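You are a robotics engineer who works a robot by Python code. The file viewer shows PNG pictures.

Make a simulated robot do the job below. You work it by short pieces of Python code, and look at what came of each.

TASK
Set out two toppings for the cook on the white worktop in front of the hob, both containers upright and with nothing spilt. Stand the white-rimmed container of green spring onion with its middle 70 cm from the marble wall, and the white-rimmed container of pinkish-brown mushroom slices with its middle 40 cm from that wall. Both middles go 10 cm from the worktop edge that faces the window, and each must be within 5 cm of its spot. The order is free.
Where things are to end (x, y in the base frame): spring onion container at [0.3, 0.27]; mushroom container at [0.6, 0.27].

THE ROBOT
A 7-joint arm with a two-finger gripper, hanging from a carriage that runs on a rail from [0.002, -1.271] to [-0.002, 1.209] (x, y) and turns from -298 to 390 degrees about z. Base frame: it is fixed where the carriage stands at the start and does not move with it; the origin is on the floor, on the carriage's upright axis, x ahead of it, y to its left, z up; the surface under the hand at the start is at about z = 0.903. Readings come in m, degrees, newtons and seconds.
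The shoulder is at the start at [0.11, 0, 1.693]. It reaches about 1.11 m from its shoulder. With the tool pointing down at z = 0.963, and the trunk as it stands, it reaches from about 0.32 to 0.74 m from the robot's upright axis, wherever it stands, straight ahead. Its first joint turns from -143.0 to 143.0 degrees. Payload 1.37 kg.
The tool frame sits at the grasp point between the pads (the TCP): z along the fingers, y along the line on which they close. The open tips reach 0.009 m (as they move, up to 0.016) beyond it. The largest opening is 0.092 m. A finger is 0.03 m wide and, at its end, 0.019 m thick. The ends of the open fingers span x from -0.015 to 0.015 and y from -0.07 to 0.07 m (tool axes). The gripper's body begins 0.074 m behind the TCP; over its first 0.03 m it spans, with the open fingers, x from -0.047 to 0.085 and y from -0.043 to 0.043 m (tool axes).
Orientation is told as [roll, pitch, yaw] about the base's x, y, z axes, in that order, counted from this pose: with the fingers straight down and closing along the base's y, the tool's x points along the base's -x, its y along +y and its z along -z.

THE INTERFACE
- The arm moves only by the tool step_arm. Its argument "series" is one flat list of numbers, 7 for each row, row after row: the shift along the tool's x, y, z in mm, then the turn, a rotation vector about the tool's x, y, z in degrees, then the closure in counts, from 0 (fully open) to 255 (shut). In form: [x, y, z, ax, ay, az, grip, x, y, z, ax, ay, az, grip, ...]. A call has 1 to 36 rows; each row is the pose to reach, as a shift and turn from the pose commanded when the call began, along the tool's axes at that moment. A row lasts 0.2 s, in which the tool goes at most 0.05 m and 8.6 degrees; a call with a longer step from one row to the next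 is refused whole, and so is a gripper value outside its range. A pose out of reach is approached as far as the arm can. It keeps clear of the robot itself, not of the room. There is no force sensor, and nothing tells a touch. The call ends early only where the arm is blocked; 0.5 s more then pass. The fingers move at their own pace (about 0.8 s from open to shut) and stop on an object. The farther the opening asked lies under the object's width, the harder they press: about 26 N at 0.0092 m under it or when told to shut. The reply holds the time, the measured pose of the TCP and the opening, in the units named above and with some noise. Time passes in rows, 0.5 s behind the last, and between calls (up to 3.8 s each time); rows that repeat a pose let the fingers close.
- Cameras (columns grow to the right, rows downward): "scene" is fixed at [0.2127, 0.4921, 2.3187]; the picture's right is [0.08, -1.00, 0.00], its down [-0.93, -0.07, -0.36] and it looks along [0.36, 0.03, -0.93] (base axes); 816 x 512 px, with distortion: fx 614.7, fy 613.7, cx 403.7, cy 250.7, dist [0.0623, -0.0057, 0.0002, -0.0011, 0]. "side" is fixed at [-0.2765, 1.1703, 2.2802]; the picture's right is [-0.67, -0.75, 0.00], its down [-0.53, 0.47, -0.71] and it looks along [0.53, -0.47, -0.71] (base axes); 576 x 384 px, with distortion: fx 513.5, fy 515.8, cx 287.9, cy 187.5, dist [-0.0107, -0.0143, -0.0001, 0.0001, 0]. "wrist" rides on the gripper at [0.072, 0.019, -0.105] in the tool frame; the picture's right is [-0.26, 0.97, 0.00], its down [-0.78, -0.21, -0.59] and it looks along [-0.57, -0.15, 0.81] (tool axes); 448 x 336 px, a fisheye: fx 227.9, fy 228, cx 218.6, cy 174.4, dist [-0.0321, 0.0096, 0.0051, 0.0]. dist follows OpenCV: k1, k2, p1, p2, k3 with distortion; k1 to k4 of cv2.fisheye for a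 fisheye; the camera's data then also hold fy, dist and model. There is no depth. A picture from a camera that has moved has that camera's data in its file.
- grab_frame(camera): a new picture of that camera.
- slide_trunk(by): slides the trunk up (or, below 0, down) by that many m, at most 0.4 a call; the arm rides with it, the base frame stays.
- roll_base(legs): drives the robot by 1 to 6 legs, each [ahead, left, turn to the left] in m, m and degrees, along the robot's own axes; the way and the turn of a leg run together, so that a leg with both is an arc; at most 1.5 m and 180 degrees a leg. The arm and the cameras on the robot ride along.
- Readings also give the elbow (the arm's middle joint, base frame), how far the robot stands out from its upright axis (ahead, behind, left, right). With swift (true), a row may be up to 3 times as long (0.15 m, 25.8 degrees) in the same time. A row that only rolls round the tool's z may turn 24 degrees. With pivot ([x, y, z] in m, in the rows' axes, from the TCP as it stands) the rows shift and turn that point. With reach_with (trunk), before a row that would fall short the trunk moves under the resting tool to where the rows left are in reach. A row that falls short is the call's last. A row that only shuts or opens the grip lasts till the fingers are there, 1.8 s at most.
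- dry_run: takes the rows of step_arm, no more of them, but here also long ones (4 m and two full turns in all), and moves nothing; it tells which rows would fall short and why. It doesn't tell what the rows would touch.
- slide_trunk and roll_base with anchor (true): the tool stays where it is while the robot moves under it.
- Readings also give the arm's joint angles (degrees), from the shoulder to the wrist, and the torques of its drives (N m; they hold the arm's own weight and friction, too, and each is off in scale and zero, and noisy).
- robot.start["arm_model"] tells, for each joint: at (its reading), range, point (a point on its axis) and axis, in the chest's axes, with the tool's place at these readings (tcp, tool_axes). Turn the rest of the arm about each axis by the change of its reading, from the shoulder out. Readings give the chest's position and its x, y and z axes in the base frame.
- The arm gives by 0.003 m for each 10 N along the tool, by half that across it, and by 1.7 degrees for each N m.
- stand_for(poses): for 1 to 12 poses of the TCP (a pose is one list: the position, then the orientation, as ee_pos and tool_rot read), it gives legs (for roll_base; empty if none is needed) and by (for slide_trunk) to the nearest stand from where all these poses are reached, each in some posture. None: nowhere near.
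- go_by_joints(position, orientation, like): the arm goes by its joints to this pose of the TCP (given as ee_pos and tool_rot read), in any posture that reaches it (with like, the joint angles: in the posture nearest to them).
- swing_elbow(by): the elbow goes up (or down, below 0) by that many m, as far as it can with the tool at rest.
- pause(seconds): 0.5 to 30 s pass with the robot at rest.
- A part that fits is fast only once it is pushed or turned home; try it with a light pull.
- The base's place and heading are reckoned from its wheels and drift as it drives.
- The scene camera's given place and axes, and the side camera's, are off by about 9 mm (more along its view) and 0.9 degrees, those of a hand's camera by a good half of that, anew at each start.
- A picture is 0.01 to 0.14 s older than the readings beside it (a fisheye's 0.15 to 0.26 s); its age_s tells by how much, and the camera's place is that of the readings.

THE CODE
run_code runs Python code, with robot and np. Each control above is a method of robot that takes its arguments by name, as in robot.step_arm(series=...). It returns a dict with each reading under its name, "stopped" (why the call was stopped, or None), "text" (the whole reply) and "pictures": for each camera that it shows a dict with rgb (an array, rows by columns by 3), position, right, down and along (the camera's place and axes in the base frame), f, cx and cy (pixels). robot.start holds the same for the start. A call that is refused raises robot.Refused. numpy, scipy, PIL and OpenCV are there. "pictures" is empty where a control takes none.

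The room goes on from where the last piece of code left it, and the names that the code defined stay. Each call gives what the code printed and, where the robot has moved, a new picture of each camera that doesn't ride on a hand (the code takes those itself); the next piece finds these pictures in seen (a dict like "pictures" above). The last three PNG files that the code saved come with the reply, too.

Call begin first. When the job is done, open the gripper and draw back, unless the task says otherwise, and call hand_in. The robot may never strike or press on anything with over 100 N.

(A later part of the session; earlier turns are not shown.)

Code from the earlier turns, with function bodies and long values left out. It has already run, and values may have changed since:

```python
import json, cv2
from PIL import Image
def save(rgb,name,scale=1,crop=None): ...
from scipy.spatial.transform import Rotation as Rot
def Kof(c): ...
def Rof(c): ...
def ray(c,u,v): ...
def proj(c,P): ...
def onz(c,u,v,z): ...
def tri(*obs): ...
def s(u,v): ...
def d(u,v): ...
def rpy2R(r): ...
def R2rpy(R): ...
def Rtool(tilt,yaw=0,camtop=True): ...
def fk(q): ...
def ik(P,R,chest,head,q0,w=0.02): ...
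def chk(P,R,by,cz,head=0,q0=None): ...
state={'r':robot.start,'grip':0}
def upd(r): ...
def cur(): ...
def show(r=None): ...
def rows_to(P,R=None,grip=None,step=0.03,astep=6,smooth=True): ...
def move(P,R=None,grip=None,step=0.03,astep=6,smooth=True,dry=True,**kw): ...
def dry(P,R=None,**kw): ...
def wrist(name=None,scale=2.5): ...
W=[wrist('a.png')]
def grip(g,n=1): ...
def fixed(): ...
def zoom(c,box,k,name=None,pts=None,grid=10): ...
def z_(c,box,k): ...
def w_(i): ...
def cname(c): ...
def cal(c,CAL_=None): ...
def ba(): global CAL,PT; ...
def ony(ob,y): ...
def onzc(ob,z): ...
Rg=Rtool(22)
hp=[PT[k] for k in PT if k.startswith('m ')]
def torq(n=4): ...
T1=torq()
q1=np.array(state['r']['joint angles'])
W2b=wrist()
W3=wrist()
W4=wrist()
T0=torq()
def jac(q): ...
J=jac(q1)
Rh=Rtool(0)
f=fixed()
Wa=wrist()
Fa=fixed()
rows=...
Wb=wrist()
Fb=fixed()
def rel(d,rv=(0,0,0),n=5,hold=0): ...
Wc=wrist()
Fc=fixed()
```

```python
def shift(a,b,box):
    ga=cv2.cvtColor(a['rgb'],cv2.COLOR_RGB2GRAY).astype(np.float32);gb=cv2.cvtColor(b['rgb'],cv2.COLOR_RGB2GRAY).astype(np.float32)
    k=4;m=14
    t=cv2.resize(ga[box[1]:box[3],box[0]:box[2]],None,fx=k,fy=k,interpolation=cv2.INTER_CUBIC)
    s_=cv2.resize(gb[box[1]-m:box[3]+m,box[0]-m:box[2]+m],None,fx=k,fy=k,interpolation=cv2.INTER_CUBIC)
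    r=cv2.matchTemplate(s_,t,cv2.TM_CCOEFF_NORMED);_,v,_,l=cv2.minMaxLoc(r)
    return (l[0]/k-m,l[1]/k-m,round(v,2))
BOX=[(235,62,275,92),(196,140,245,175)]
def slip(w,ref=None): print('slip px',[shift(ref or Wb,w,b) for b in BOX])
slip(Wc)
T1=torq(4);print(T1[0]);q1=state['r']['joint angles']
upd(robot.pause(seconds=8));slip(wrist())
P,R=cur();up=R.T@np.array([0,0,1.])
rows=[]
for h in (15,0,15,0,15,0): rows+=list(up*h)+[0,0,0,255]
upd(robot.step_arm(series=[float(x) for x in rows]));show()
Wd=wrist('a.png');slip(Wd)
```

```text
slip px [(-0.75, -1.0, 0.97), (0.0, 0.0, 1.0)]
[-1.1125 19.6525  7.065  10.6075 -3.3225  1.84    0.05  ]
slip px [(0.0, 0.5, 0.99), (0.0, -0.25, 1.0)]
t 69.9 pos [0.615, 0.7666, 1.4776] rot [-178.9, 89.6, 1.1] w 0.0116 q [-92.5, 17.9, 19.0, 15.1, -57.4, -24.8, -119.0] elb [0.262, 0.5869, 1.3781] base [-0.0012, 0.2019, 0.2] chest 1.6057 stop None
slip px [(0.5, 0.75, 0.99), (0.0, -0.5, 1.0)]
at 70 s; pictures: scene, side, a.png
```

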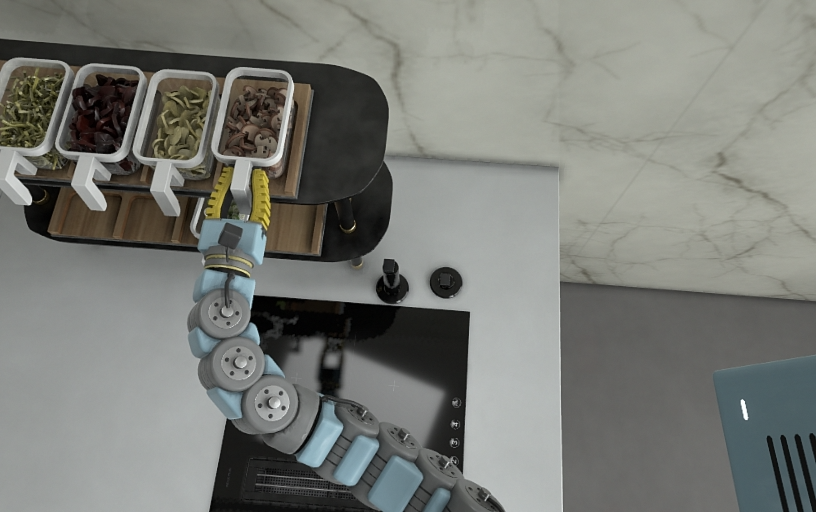

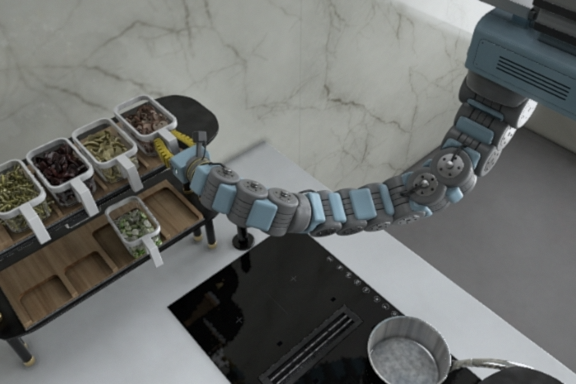

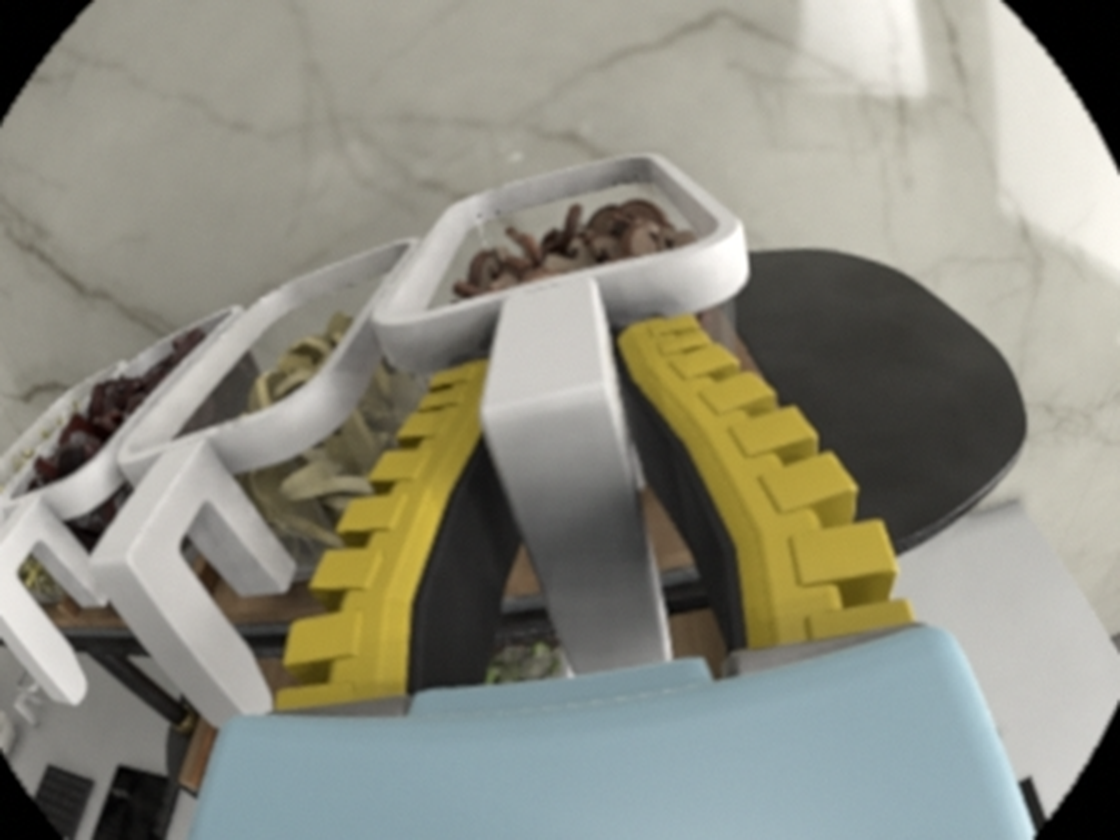

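```python
q0=np.array(state['r']['joint angles'])
for by in (-0.45,-0.55,-0.65):
  for cz in (1.45,1.3):
    chk((0.6,0.175,0.95),Rtool(0,90),by,cz,q0=q0)
for by in (-0.55,-0.65):
    chk((0.6,0.175,1.2),Rtool(0,90),by,1.6,q0=q0)
    chk((0.3,0.175,0.95),Rtool(0,90),by,1.4,q0=q0)
rel((0,0,0.008),n=3)
dry((0.40,0.766,1.49),Rh,step=0.025)
move((0.52,0.766,1.488),Rh,step=0.02)
slip(wrist())
move((0.40,0.764,1.488),Rh,step=0.025)
slip(wrist('a.png',2))
```

```text
(0.6, 0.175, 0.95) base -0.45 1.45 [ -38.   16.   -6.    4.  -71.   13. -127.] 0.498 elb [ 0.38 -0.15  1.12] wr [ 0.56 -0.06  0.98]
(0.6, 0.175, 0.95) base -0.45 1.3 [ -47.   18.   -1.    8.  -83.   14. -100.] 0.0 elb [ 0.38 -0.14  0.99] wr [ 0.6  -0.04  0.95]
(0.6, 0.175, 0.95) base -0.55 1.45 [ -45.   17.   -6.    4.  -68.   10. -126.] 1.028 elb [ 0.35 -0.21  1.14] wr [ 0.52 -0.1   1.01]
(0.6, 0.175, 0.95) base -0.55 1.3 [ -44.   21.   -7.    3.  -76.   10. -114.] 0.471 elb [ 0.37 -0.2   1.05] wr [ 0.56 -0.07  0.97]
(0.6, 0.175, 0.95) base -0.65 1.45 [ -51.   19.   -6.    4.  -65.    7. -126.] 1.654 elb [ 0.32 -0.28  1.16] wr [ 0.48 -0.14  1.04]
(0.6, 0.175, 0.95) base -0.65 1.3 [ -50.   22.   -7.    3.  -74.    7. -114.] 1.14 elb [ 0.34 -0.27  1.07] wr [ 0.51 -0.12  0.99]
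(0.6, 0.175, 1.2) base -0.55 1.6 [ -45.   20.   -6.    3.  -73.   10. -119.] 0.631 elb [ 0.37 -0.2   1.33] wr [ 0.55 -0.08  1.23]
(0.3, 0.175, 0.95) base -0.55 1.4 [-75.  10.  -2.  14. -85.   4. -99.] 0.0 elb [ 0.16 -0.24  0.97] wr [ 0.3  -0.04  0.95]
(0.6, 0.175, 1.2) base -0.65 1.6 [ -50.   21.   -6.    4.  -71.    7. -118.] 1.287 elb [ 0.33 -0.27  1.35] wr [ 0.5  -0.13  1.26]
(0.3, 0.175, 0.95) base -0.65 1.4 [ -70.   18.   -5.    6.  -43.    5. -144.] 0.262 elb [ 0.2  -0.24  1.09] wr [ 0.29 -0.06  0.97]
t 70.9 pos [0.6169, 0.7671, 1.4867] rot [-179.6, 89.7, 0.4] w 0.0116 q [-92.6, 18.2, 19.1, 15.1, -57.4, -24.8, -119.9] elb [0.2657, 0.5922, 1.379] base [-0.0012, 0.2019, 0.2] chest 1.6057 stop None
every row is in reach
t 72.8 pos [0.5182, 0.7674, 1.4883] rot [7.2, 89.8, -172.5] w 0.0116 q [-98.1, 15.8, 17.9, 19.0, -59.6, -29.5, -125.6] elb [0.2063, 0.5861, 1.3595] base [-0.0012, 0.2019, 0.2] chest 1.6058 stop None
slip px [(-0.25, 0.5, 0.99), (0.0, -0.5, 0.99)]
t 74.8 pos [0.4009, 0.7639, 1.4886] rot [38.7, 89.9, -141.2] w 0.0116 q [-109.1, 14.6, 17.5, 20.6, -67.1, -33.6, -128.3] elb [0.1285, 0.5867, 1.3452] base [-0.0012, 0.2019, 0.2] chest 1.6057 stop None
slip px [(0.0, 0.75, 0.92), (0.0, -0.5, 0.99)]
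at 75 s; pictures: scene, side, a.png
```

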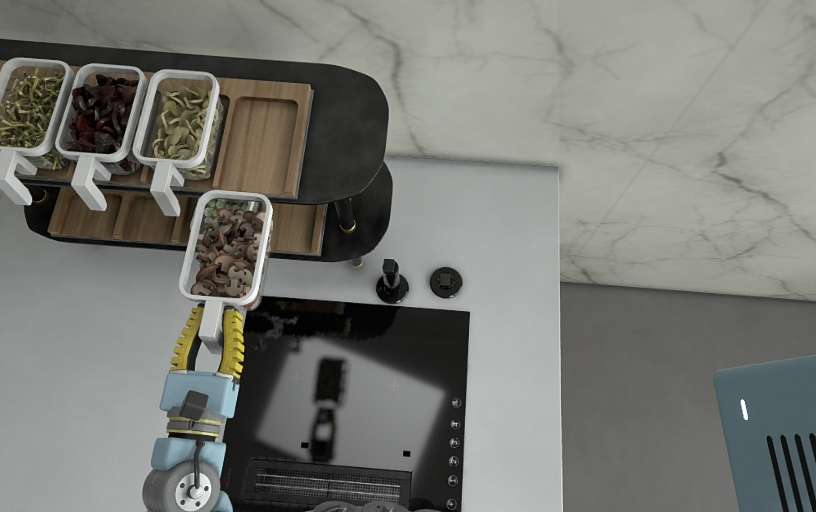

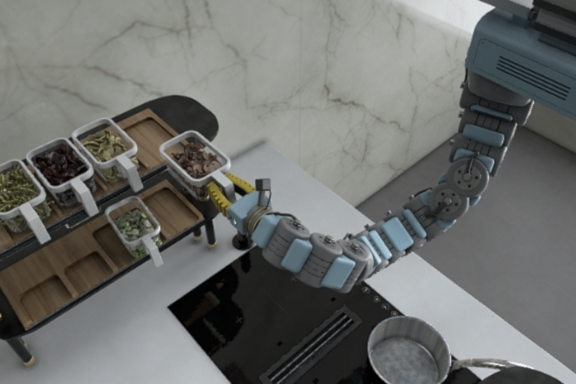

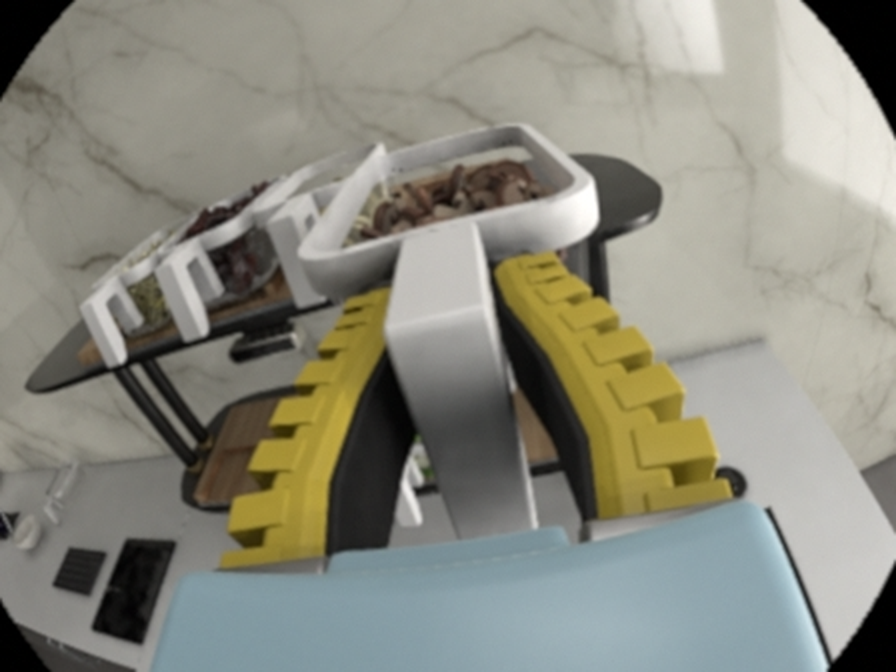

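```python
r=upd(robot.roll_base(legs=[[0,-0.6,0]]));show();slip(wrist())
P,R=cur()
dry((0.41,0.165,1.21),Rh,step=0.025)
move((0.41,0.165,1.21),Rh,step=0.025);slip(wrist('a.png',2))
```

```text
t 78.2 pos [0.3981, 0.1746, 1.4873] rot [93.7, 89.9, -86.3] w 0.0116 q [-109.1, 14.6, 17.5, 20.6, -67.1, -33.6, -128.2] elb [0.1284, -0.0035, 1.3473] base [-0.0027, -0.3883, 0.1] chest 1.6077 stop None
slip px [(-0.5, 1.0, 0.95), (0.0, -0.5, 0.98)]
every row is in reach
t 82.7 pos [0.411, 0.1664, 1.2099] rot [89.6, 90.0, -90.5] w 0.0116 q [-107.4, 11.2, 11.1, 12.9, -71.5, -31.3, -87.5] elb [0.1178, -0.0579, 1.2188] base [-0.0027, -0.3887, 0.1] chest 1.6077 stop None
slip px [(0.25, 1.25, 0.97), (0.0, -1.0, 0.98)]
at 83 s; pictures: scene, side, a.png
```

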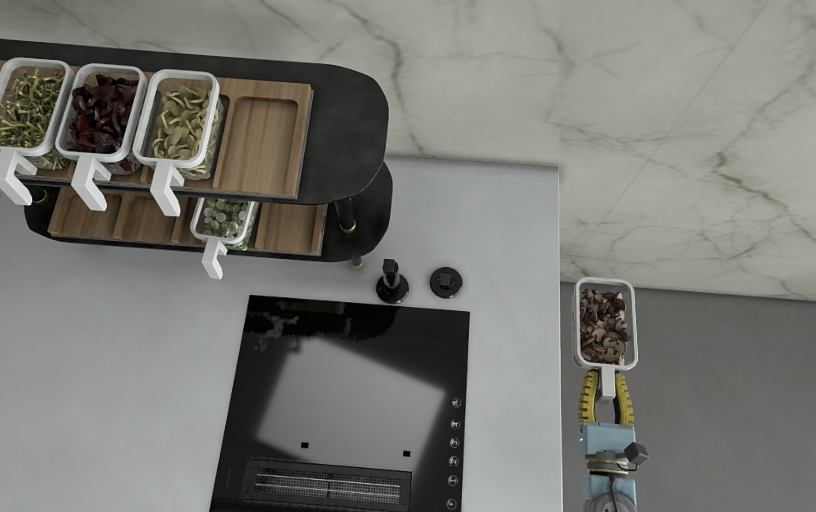

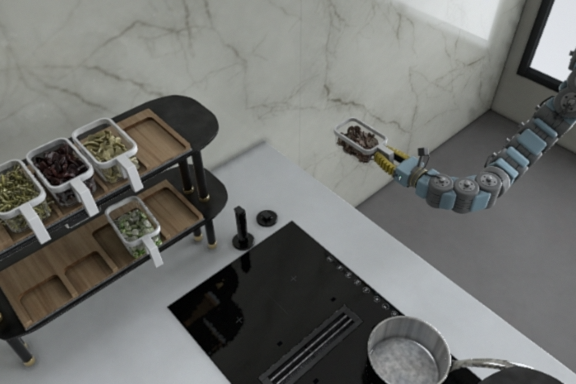

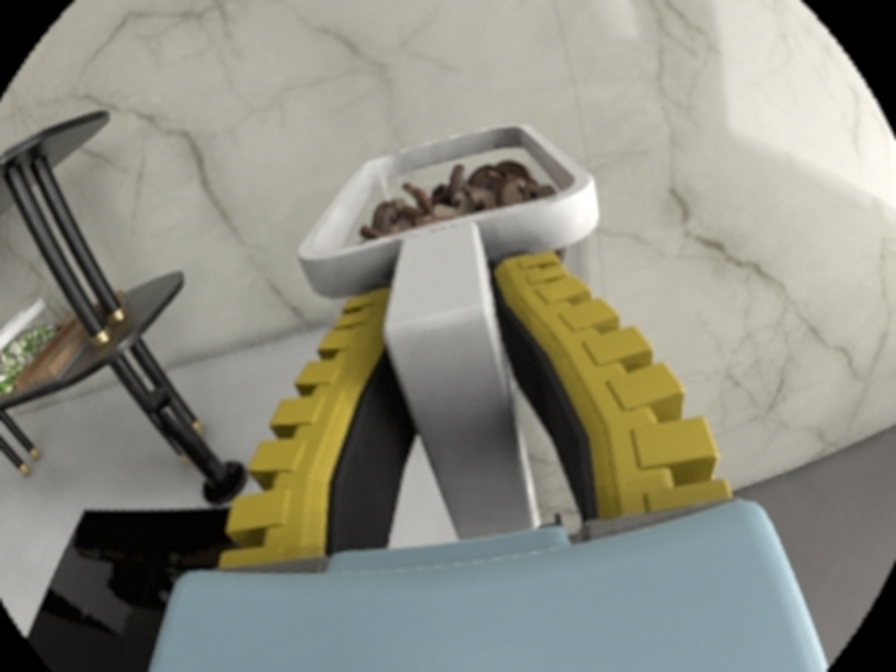

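```python
for yaw,P in ((30,(0.48,0.20,1.21)),(50,(0.53,0.20,1.21)),(70,(0.57,0.19,1.21)),(90,(0.597,0.175,1.21))):
    t=robot.dry_run(series=rows_to(P,Rtool(0,yaw),step=0.025,astep=5))['text']
    if 'every row' not in t: print(t);break
    r=move(P,Rtool(0,yaw),step=0.025,astep=5);slip(wrist())
    if r['stopped'] or r['joint angles'][6]<-150 or abs(r['joint angles'][4])>150: break
wrist('a.png',2);None
```

```text
t 85.0 pos [0.4796, 0.2012, 1.212] rot [126.8, 89.7, -23.0] w 0.0116 q [-94.1, 5.6, 14.8, 19.1, -58.8, -19.2, -95.8] elb [0.2194, -0.1501, 1.1917] base [-0.0027, -0.3887, 0.1] chest 1.6053 stop None
slip px [(0.25, 1.25, 0.9), (0.25, 4.25, 0.86)]
t 86.7 pos [0.5321, 0.1979, 1.2091] rot [-97.6, 89.7, 132.6] w 0.0116 q [-83.0, 4.2, 19.7, 19.1, -47.0, -8.2, -94.8] elb [0.2977, -0.2078, 1.1993] base [-0.0027, -0.3887, 0.1] chest 1.6053 stop None
slip px [(1.25, 2.0, 0.83), (1.25, 11.5, 0.77)]
t 88.4 pos [0.569, 0.1903, 1.2119] rot [-109.8, 89.7, 139.5] w 0.0116 q [-70.2, 6.6, 20.0, 16.0, -49.7, 5.1, -92.9] elb [0.3523, -0.232, 1.2108] base [-0.0027, -0.3887, 0.1] chest 1.6054 stop None
slip px [(10.5, -7.25, 0.66), (-1.0, 6.0, 0.72)]
t 90.3 pos [0.5954, 0.1761, 1.2097] rot [59.0, 89.7, -30.7] w 0.0116 q [-66.4, 13.3, 21.7, 6.2, -50.7, 21.5, -105.5] elb [0.4181, -0.2079, 1.2598] base [-0.0027, -0.3888, 0.1] chest 1.6094 stop None
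slip px [(-14.0, 1.5, 0.42), (-1.5, 6.75, 0.6)]
at 90 s; pictures: scene, side, a.png
```

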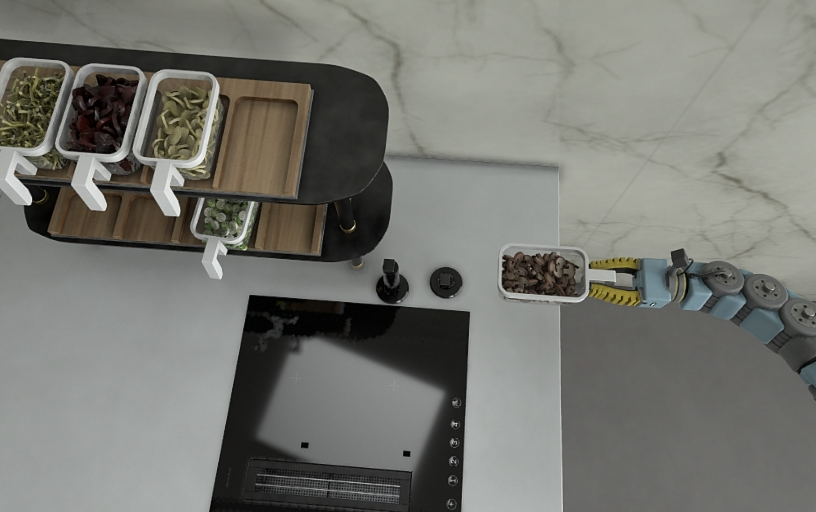

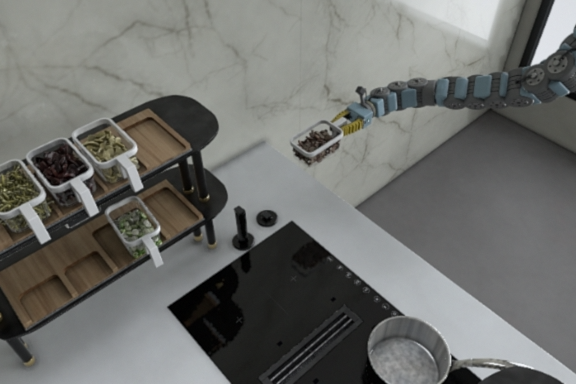

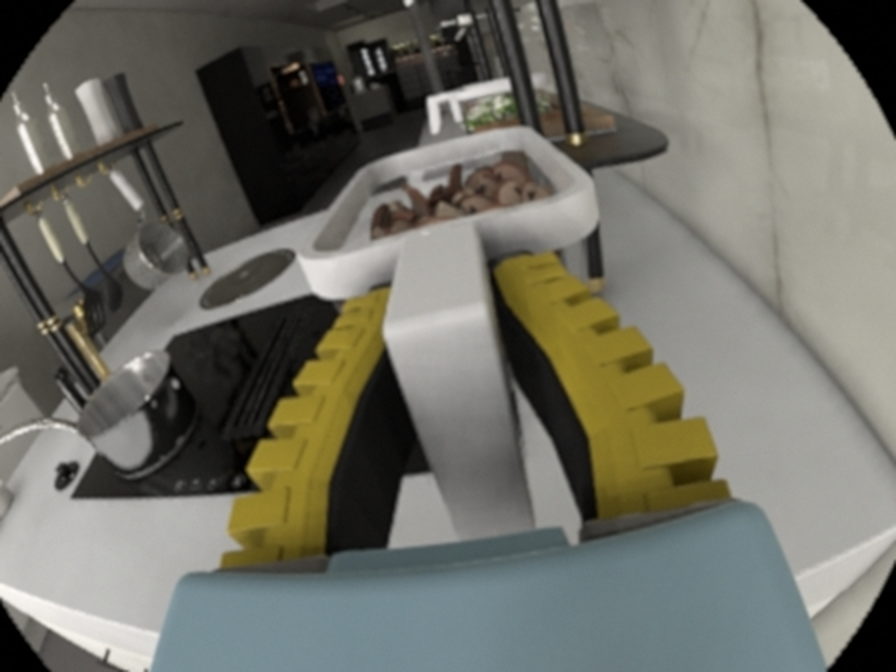

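```python
r=upd(robot.slide_trunk(by=-0.22));show()
def rim_pts(P,R,n=6):
    L=[]
    for t in np.linspace(0.033,0.153,n): L+=[(0.031,-0.051,t),(0.031,0.051,t)]
    for t in np.linspace(-0.03,0.03,3): L+=[(0.031,t,0.0125),(0.031,t,0.1745)]
    return [P+R@np.array(p) for p in L]
P,R=cur();f=fixed();w=wrist()
zoom(cal(f['scene']),(440,240,660,350),6,'a.png',pts=rim_pts(P,R))
zoom(cal(f['side']),(260,150,400,250),7,'b.png',pts=rim_pts(P,R))
save(w['rgb'],'c.png',2)
for uv in [(559,170),(560,240),(561.5,400),(562.5,500)]: print(onzc((f['scene'],*uv),0.90))
for uv in [(390,154),(470,160.5),(555,166)]: print(onzc((f['scene'],*uv),0.90))
```

```text
t 97.9 pos [0.5964, 0.1764, 0.9895] rot [61.1, 89.7, -28.6] w 0.0116 q [-66.2, 13.4, 21.5, 6.1, -50.8, 21.5, -105.7] elb [0.4188, -0.2061, 1.0427] base [-0.0027, -0.3887, 0.1] chest 1.39 stop None
[0.9844 0.1611 0.9   ]
[0.7917 0.1599 0.9   ]
[0.4077 0.1612 0.9   ]
[0.2034 0.163  0.9   ]
[0.9982 0.5958 0.9   ]
[0.9951 0.3884 0.9   ]
[0.9952 0.1712 0.9   ]
at 98 s; pictures: scene, side, a.png, b.png, c.png
```

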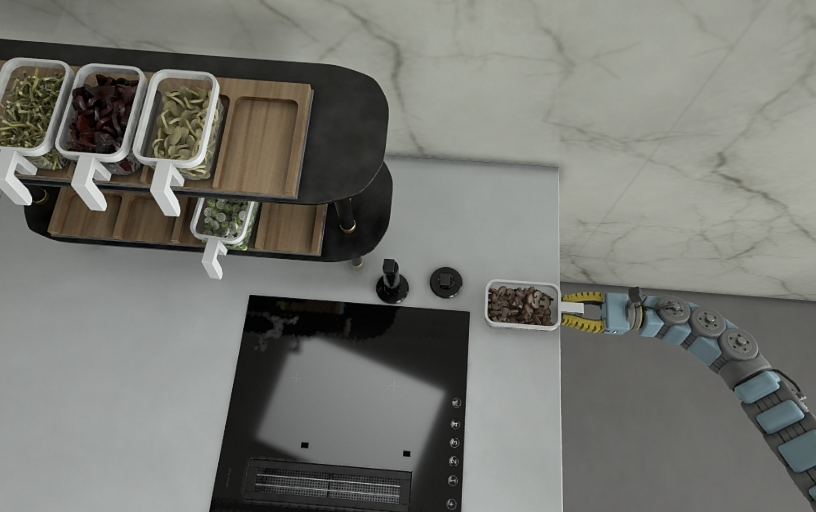

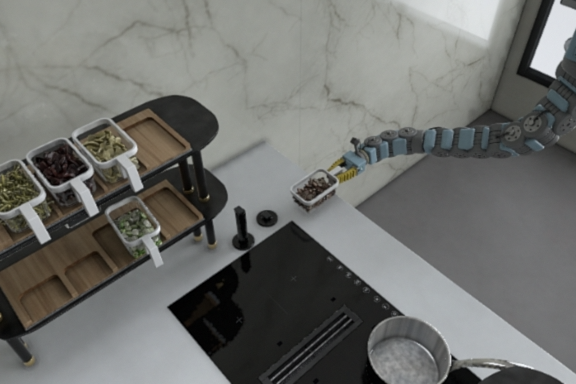

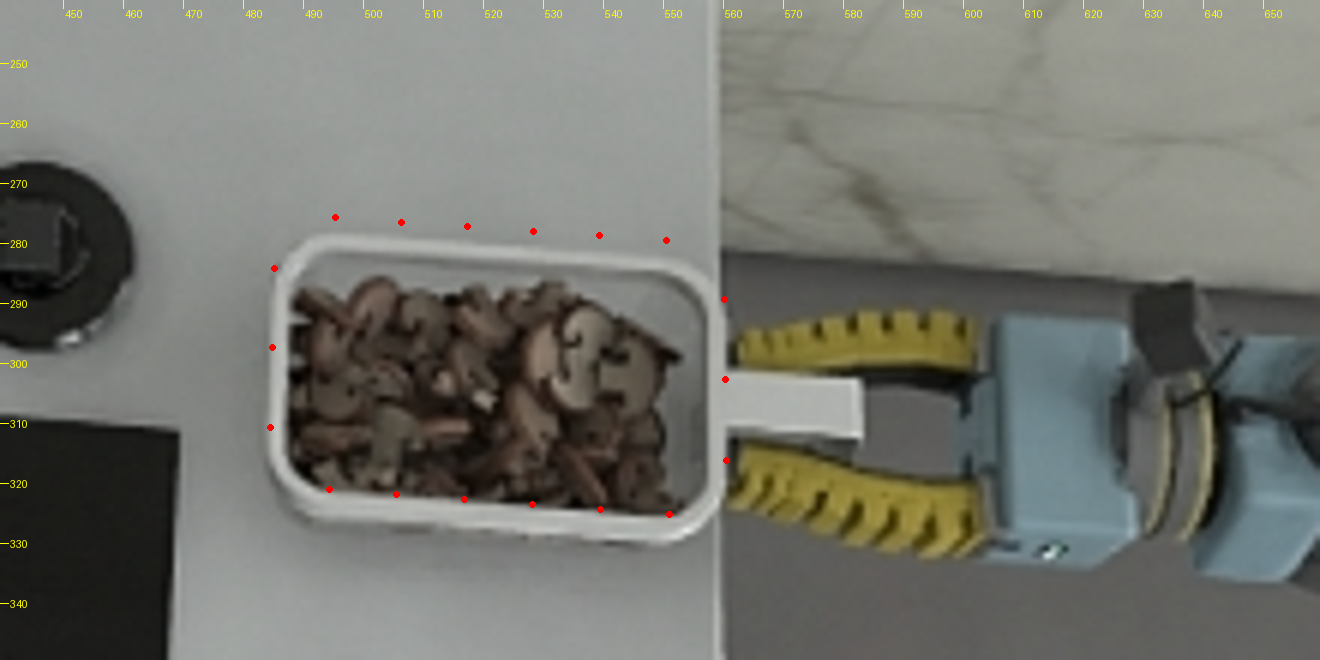

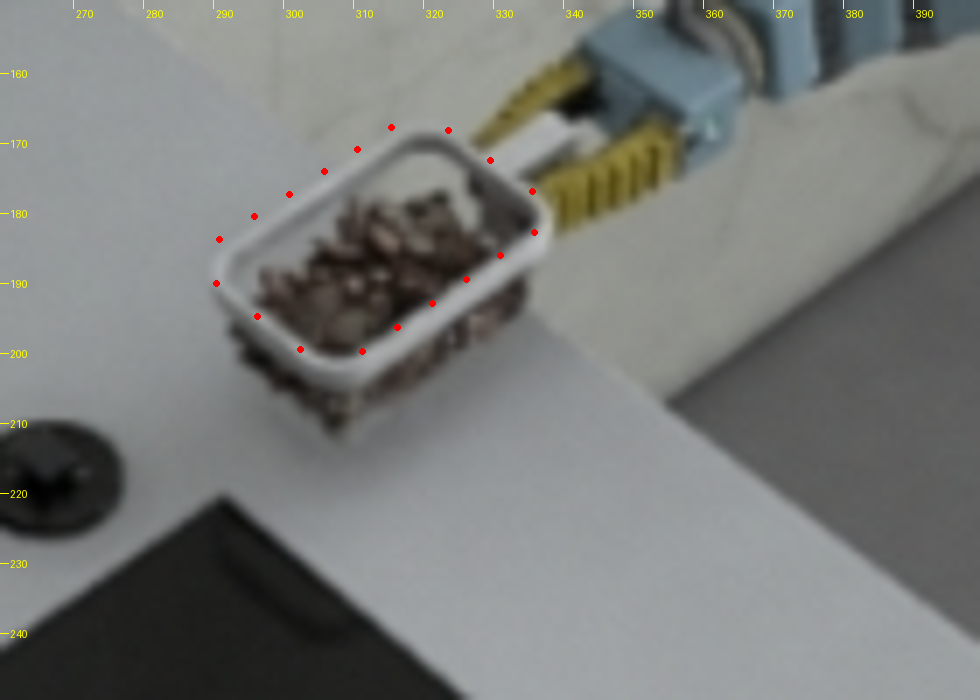

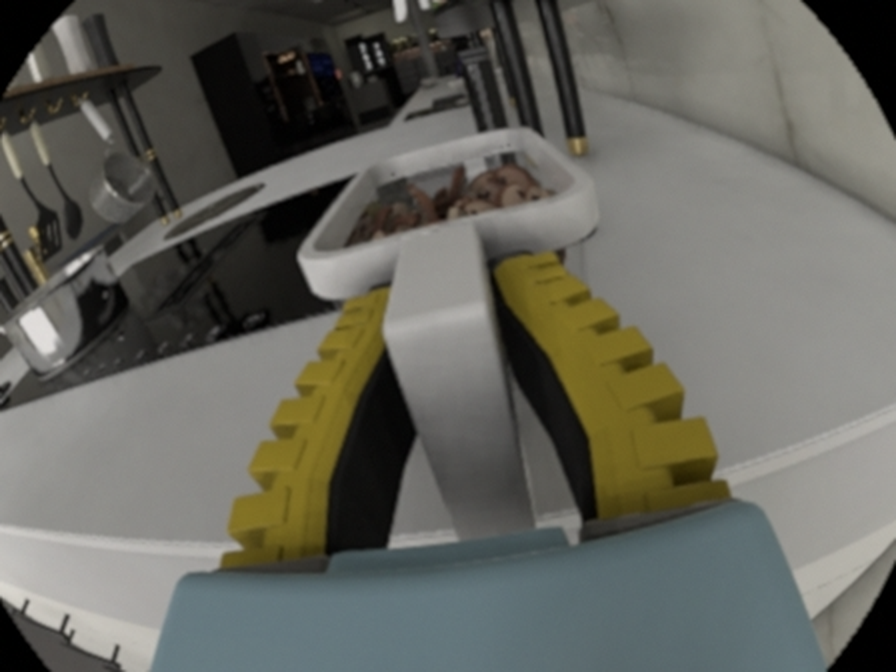

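```python
R90=Rtool(0,90)
move((0.600,0.172,0.962),R90,step=0.008);print(state['r']['joint torques'])
def setdown(zmin,dz=0.003,drop=2.2):
    T=[np.mean([state['r']['joint torques'],upd(robot.pause(seconds=0.5))['joint torques']],0)]
    while cur()[0][2]>zmin:
        P,R=cur();v=R.T@np.array([0,0,-dz*1000])
        r=upd(robot.step_arm(series=[float(x) for x in list(v/2)+[0,0,0,255]+list(v)+[0,0,0,255]]))
        T.append(np.array(r['joint torques']));print(r['ee_pos'],np.round(T[-1]-T[0],2))
        if T[-1][1]-T[0][1]<-drop: break
setdown(0.947)
w=wrist('a.png',2);f=fixed();zoom(cal(f['side']),(260,150,400,250),7,'b.png')
```

```text
t 101.3 pos [0.6005, 0.1712, 0.9625] rot [-27.4, 89.5, -117.0] w 0.0116 q [-63.8, 14.6, 19.8, 3.9, -52.6, 22.9, -111.8] elb [0.421, -0.201, 1.0375] base [-0.0027, -0.3887, 0.1] chest 1.3899 stop None
[-1.31, 21.25, 6.3, 9.73, 3.21, 1.7, 0.08]
[0.5995, 0.1715, 0.9579] [ 0.81 -2.05  0.28  3.25 -0.08 -1.11  0.02]
[0.5998, 0.1709, 0.9558] [ 0.21 -0.18  0.05  1.05  0.01 -0.06  0.05]
[0.6001, 0.1727, 0.9529] [ 0.19 -1.11 -0.12  0.76 -0.24 -0.39 -0.04]
[0.5991, 0.1719, 0.9507] [ 0.58 -5.93 -0.62 -3.79 -0.93 -1.66  0.12]
at 105 s; pictures: scene, side, a.png, b.png
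```

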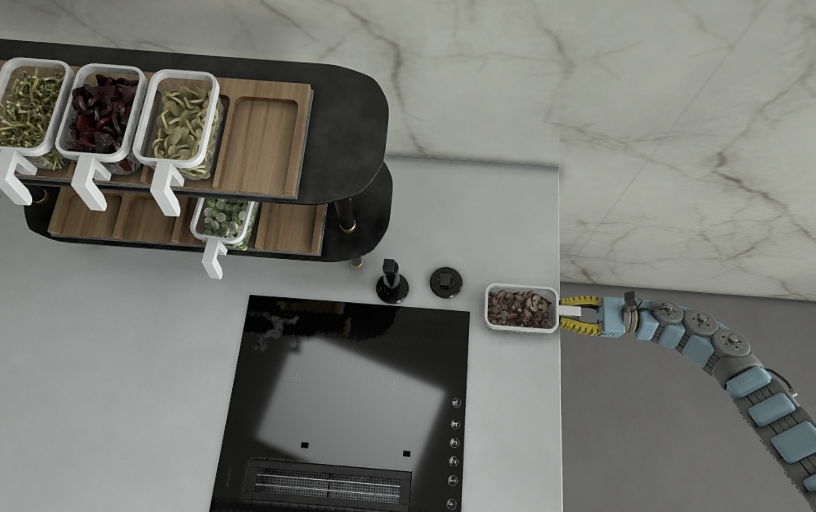

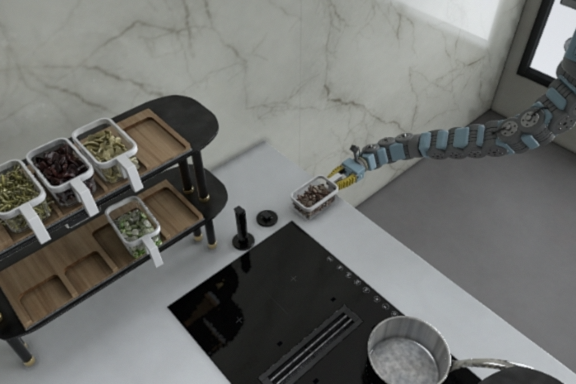

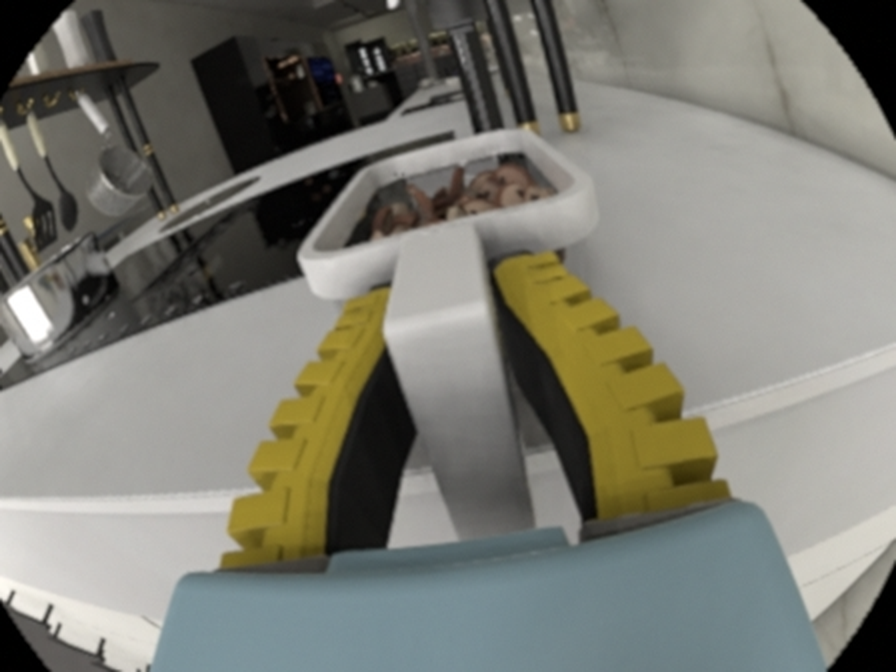

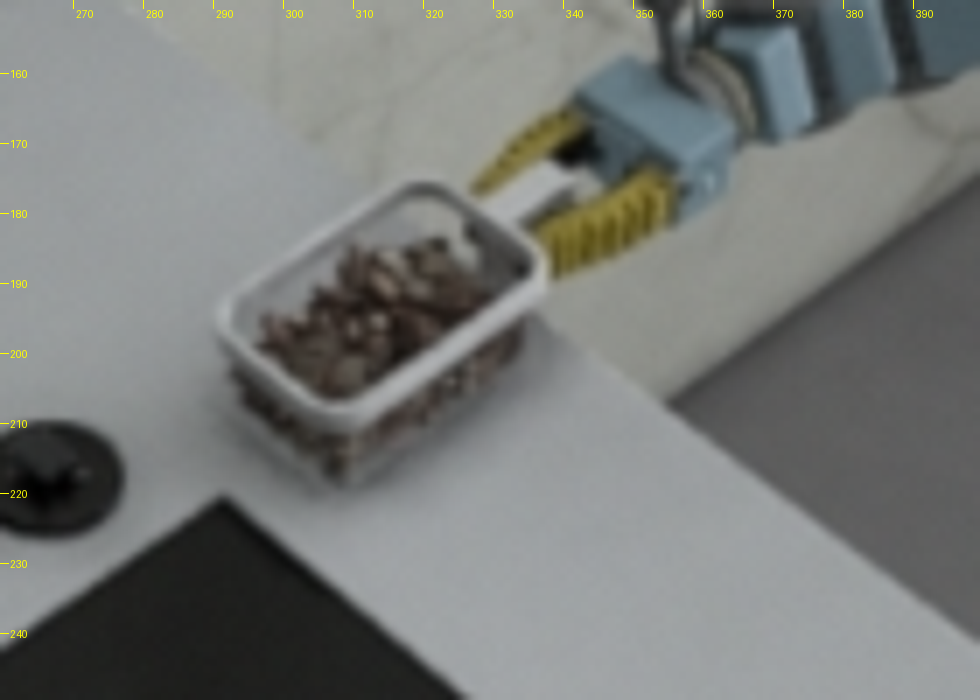

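```python
Wp=wrist();print(torq(2)[0])
r=rel((0,0,-0.002),n=2);print(r['joint torques'],torq(2)[0])
w=wrist();slip(w,Wp)
Image.fromarray(np.hstack([zoom(x,(140,30,320,280),4) for x in (Wp,w)])).save('a.png')
```

```text
[-1.11  14.835  5.3    5.15   2.01  -0.145  0.125]
t 106.2 pos [0.5996, 0.1712, 0.9491] rot [-171.8, 89.3, 98.1] w 0.0116 q [-61.3, 15.3, 18.0, 2.8, -52.9, 23.4, -116.5] elb [0.4196, -0.1955, 1.0347] base [-0.0027, -0.3887, 0.1] chest 1.3899 stop None
[-0.29, 15.15, 5.28, 5.06, 1.85, 0.1, 0.08] [-1.05  15.11   5.145  5.045  2.09  -0.025  0.185]
slip px [(-0.5, -1.25, 0.99), (0.0, 1.0, 0.98)]
at 107 s; pictures: scene, side, a.png
```

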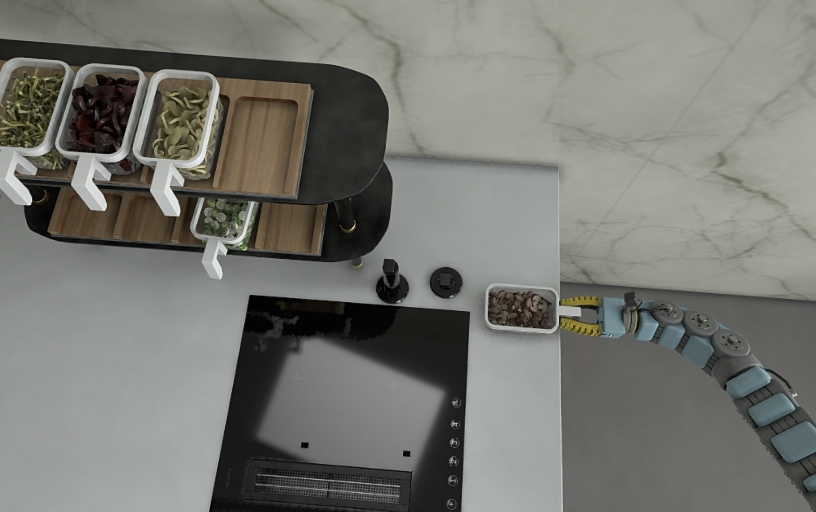

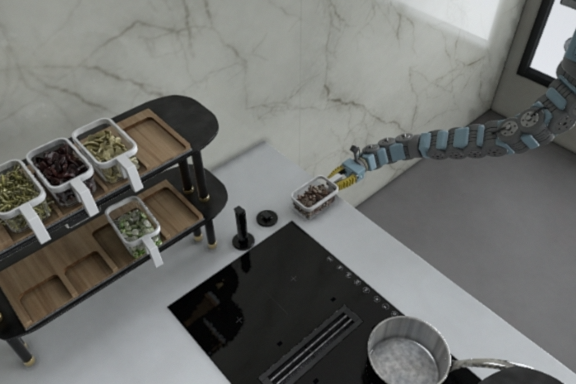

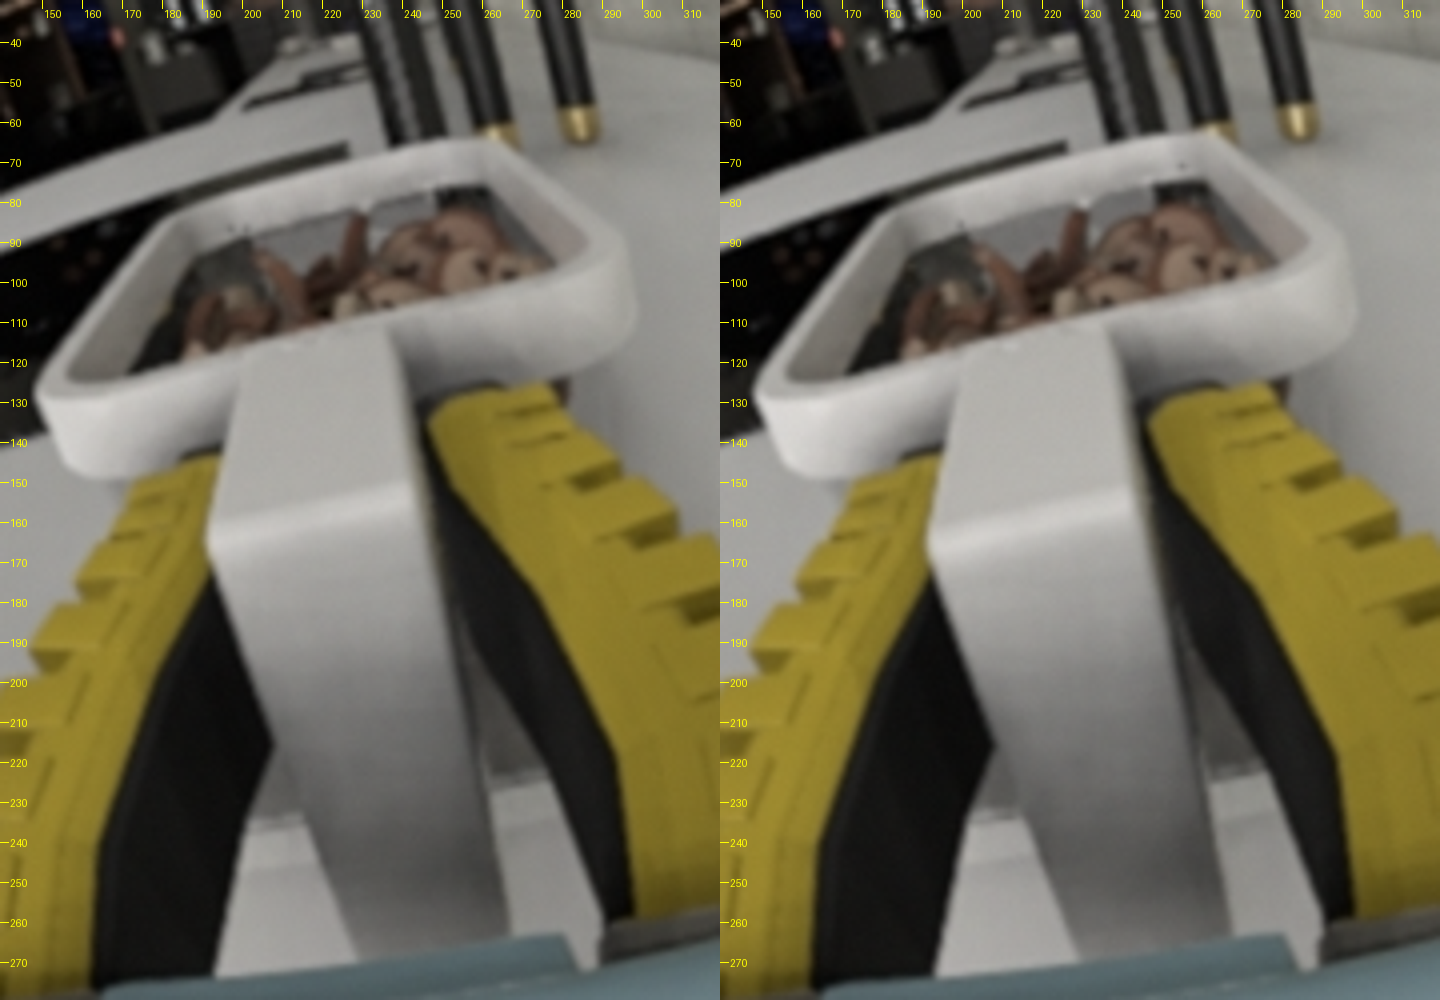

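```python
r=rel((0,0,-0.002),n=2);print(r['joint torques'])
Wp=wrist()
def release():
    rows=[]
    for g in (240,225,210,195,175,150,120,100,100): rows+=[0,0,0,0,0,0,g]
    state['grip']=100;upd(robot.step_arm(series=rows));show()
release();w=wrist();slip(w,Wp)
P,R=cur();print('zdown',P)
move(P+[0,-0.10,0.01],R90,step=0.02)
w2=wrist('b.png',2)
Image.fromarray(np.hstack([zoom(x,(140,30,320,280),4) for x in (Wp,w)])).save('a.png')
```

```text
t 107.8 pos [0.5993, 0.1714, 0.9487] rot [-168.0, 89.3, 102.0] w 0.0119 q [-61.0, 15.4, 17.9, 2.5, -53.2, 23.6, -116.9] elb [0.4229, -0.195, 1.0342] base [-0.0027, -0.3887, 0.1] chest 1.39 stop None
[-1.47, 8.44, 4.32, -3.19, 0.87, -0.76, 0.05]
t 110.8 pos [0.5994, 0.1714, 0.9455] rot [-145.4, 89.8, 124.7] w 0.0565 q [-61.2, 15.4, 17.9, 2.6, -53.5, 23.4, -116.7] elb [0.4206, -0.1941, 1.0339] base [-0.0027, -0.3887, 0.1] chest 1.3899 stop None
slip px [(-0.75, -3.0, 0.99), (-1.75, -3.5, 0.96)]
zdown [0.5994 0.1714 0.9455]
t 112.9 pos [0.6004, 0.0745, 0.9553] rot [-49.1, 89.8, -139.4] w 0.0565 q [-57.9, 9.2, 22.1, 9.1, -45.0, 22.5, -104.6] elb [0.4125, -0.3006, 1.0068] base [-0.0027, -0.3887, 0.1] chest 1.3899 stop None
at 113 s; pictures: scene, side, b.png, a.png
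```

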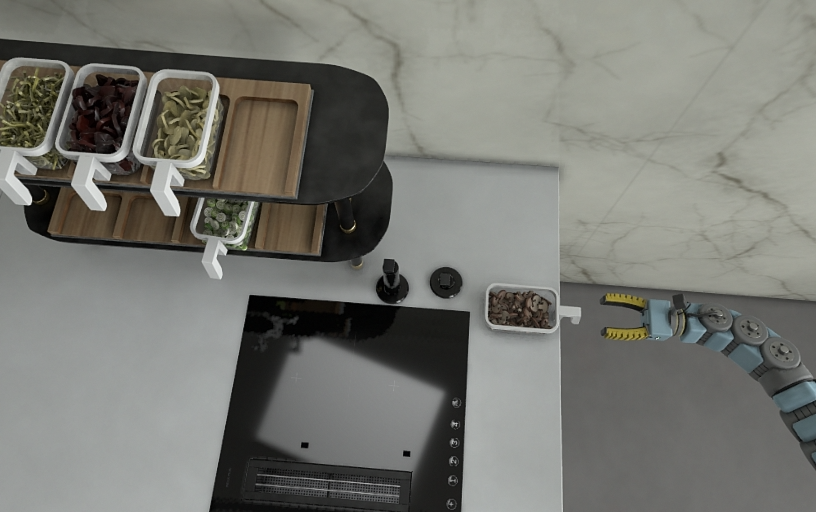

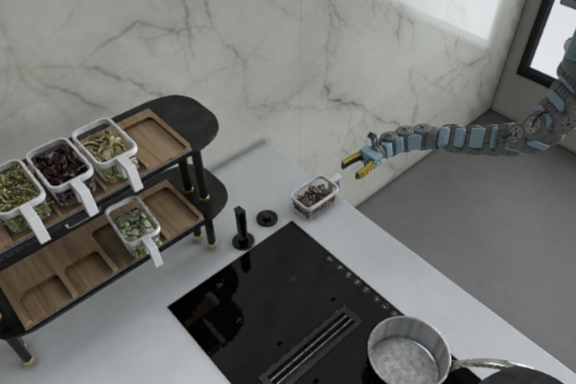

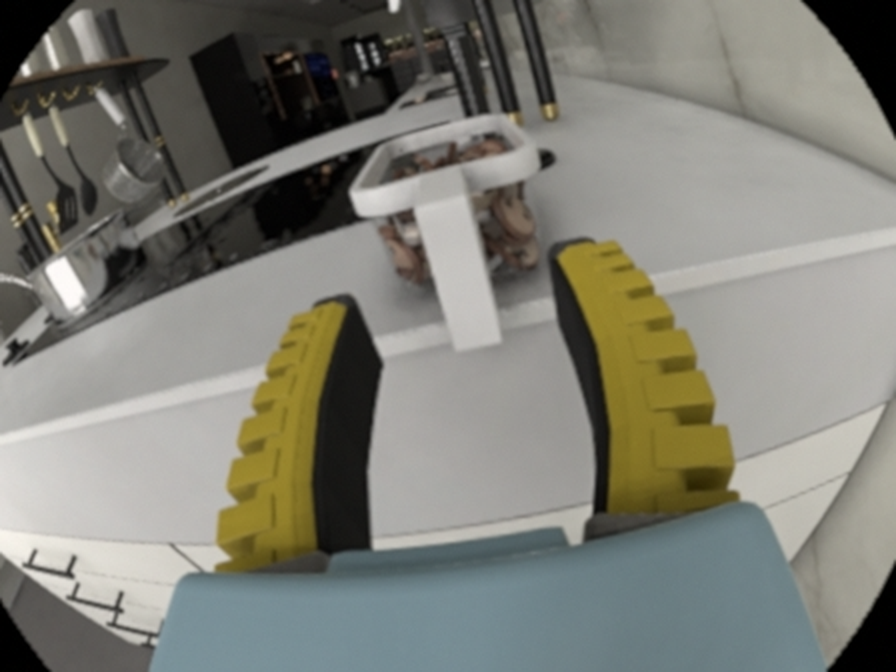

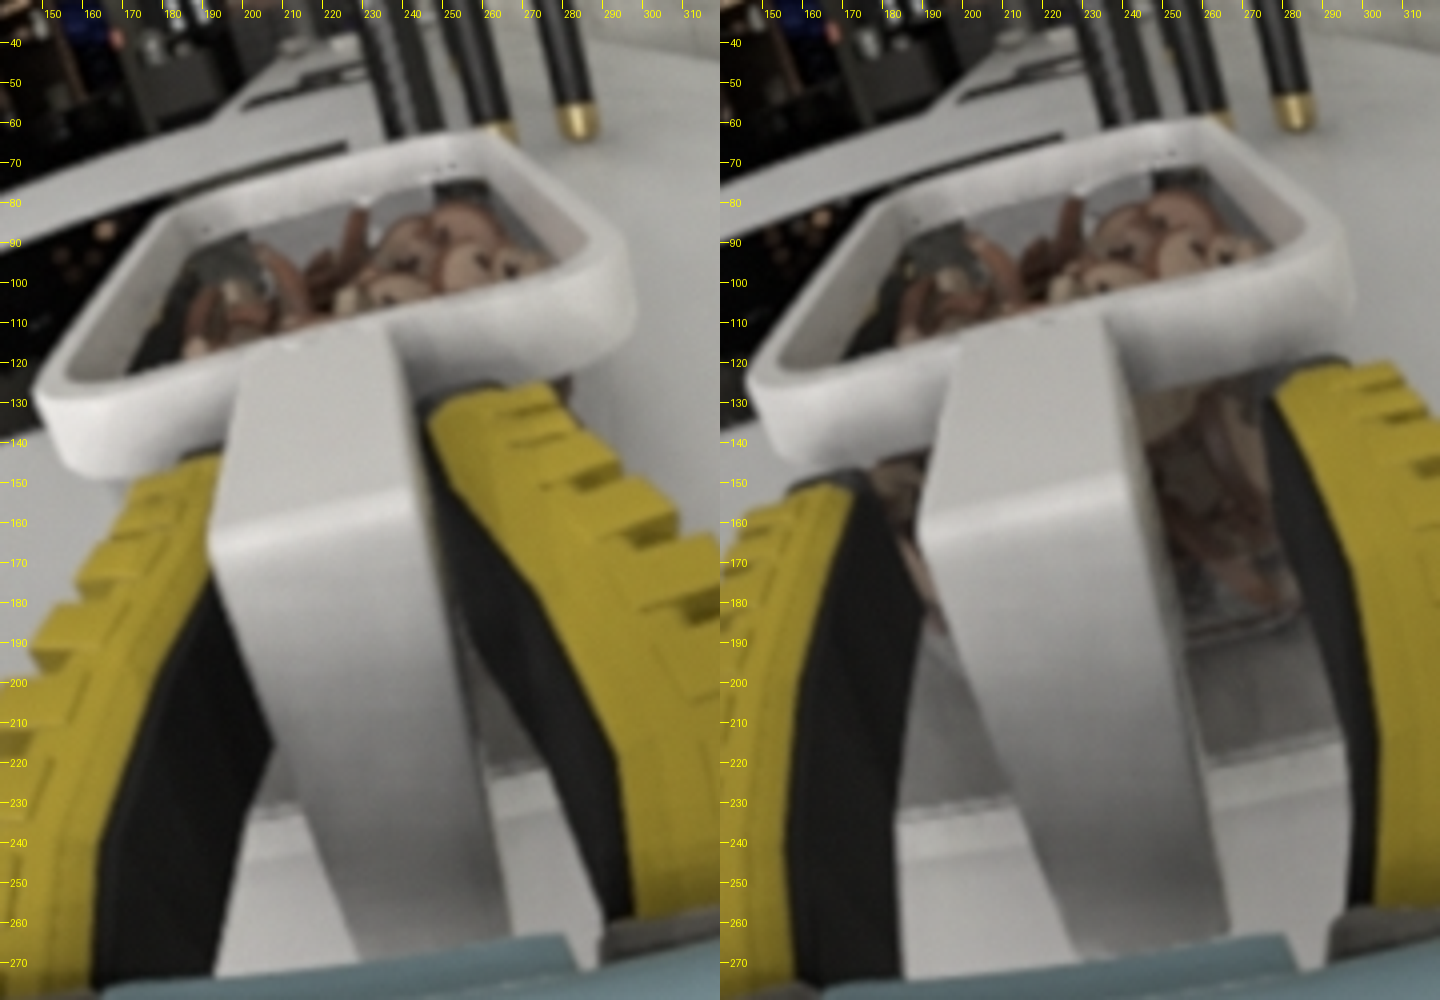

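```python
upd(robot.slide_trunk(by=0.22));show()
for yaw,P in ((60,(0.55,0.15,1.21)),(30,(0.48,0.19,1.22)),(0,(0.42,0.18,1.24))):
    t=robot.dry_run(series=rows_to(P,Rtool(0,yaw)))['text']
    if 'every row' not in t: print(t);break
    r=move(P,Rtool(0,yaw))
```

```text
t 116.0 pos [0.6003, 0.0748, 1.1754] rot [-36.1, 89.9, -126.3] w 0.0565 q [-62.3, 8.9, 24.3, 8.5, -40.6, 22.6, -105.0] elb [0.4089, -0.298, 1.2259] base [-0.0027, -0.3887, 0.1] chest 1.6038 stop None
t 118.0 pos [0.5482, 0.1487, 1.2088] rot [57.2, 89.8, -62.2] w 0.0565 q [-74.6, 2.2, 23.9, 20.3, -38.1, -2.6, -94.7] elb [0.3388, -0.2779, 1.2075] base [-0.0027, -0.3887, 0.1] chest 1.6039 stop None
t 119.9 pos [0.4808, 0.1916, 1.2207] rot [117.2, 89.8, -33.0] w 0.0565 q [-95.7, 4.7, 17.2, 20.2, -53.0, -20.4, -97.5] elb [0.2317, -0.1597, 1.1972] base [-0.0027, -0.3887, 0.1] chest 1.6039 stop None
t 121.9 pos [0.4196, 0.18, 1.2415] rot [-76.2, 89.7, 103.8] w 0.0565 q [-110.4, 11.8, 14.1, 13.0, -67.2, -31.2, -90.4] elb [0.1236, -0.044, 1.2401] base [-0.0027, -0.3887, 0.1] chest 1.6039 stop None
at 122 s; pictures: scene, side
```

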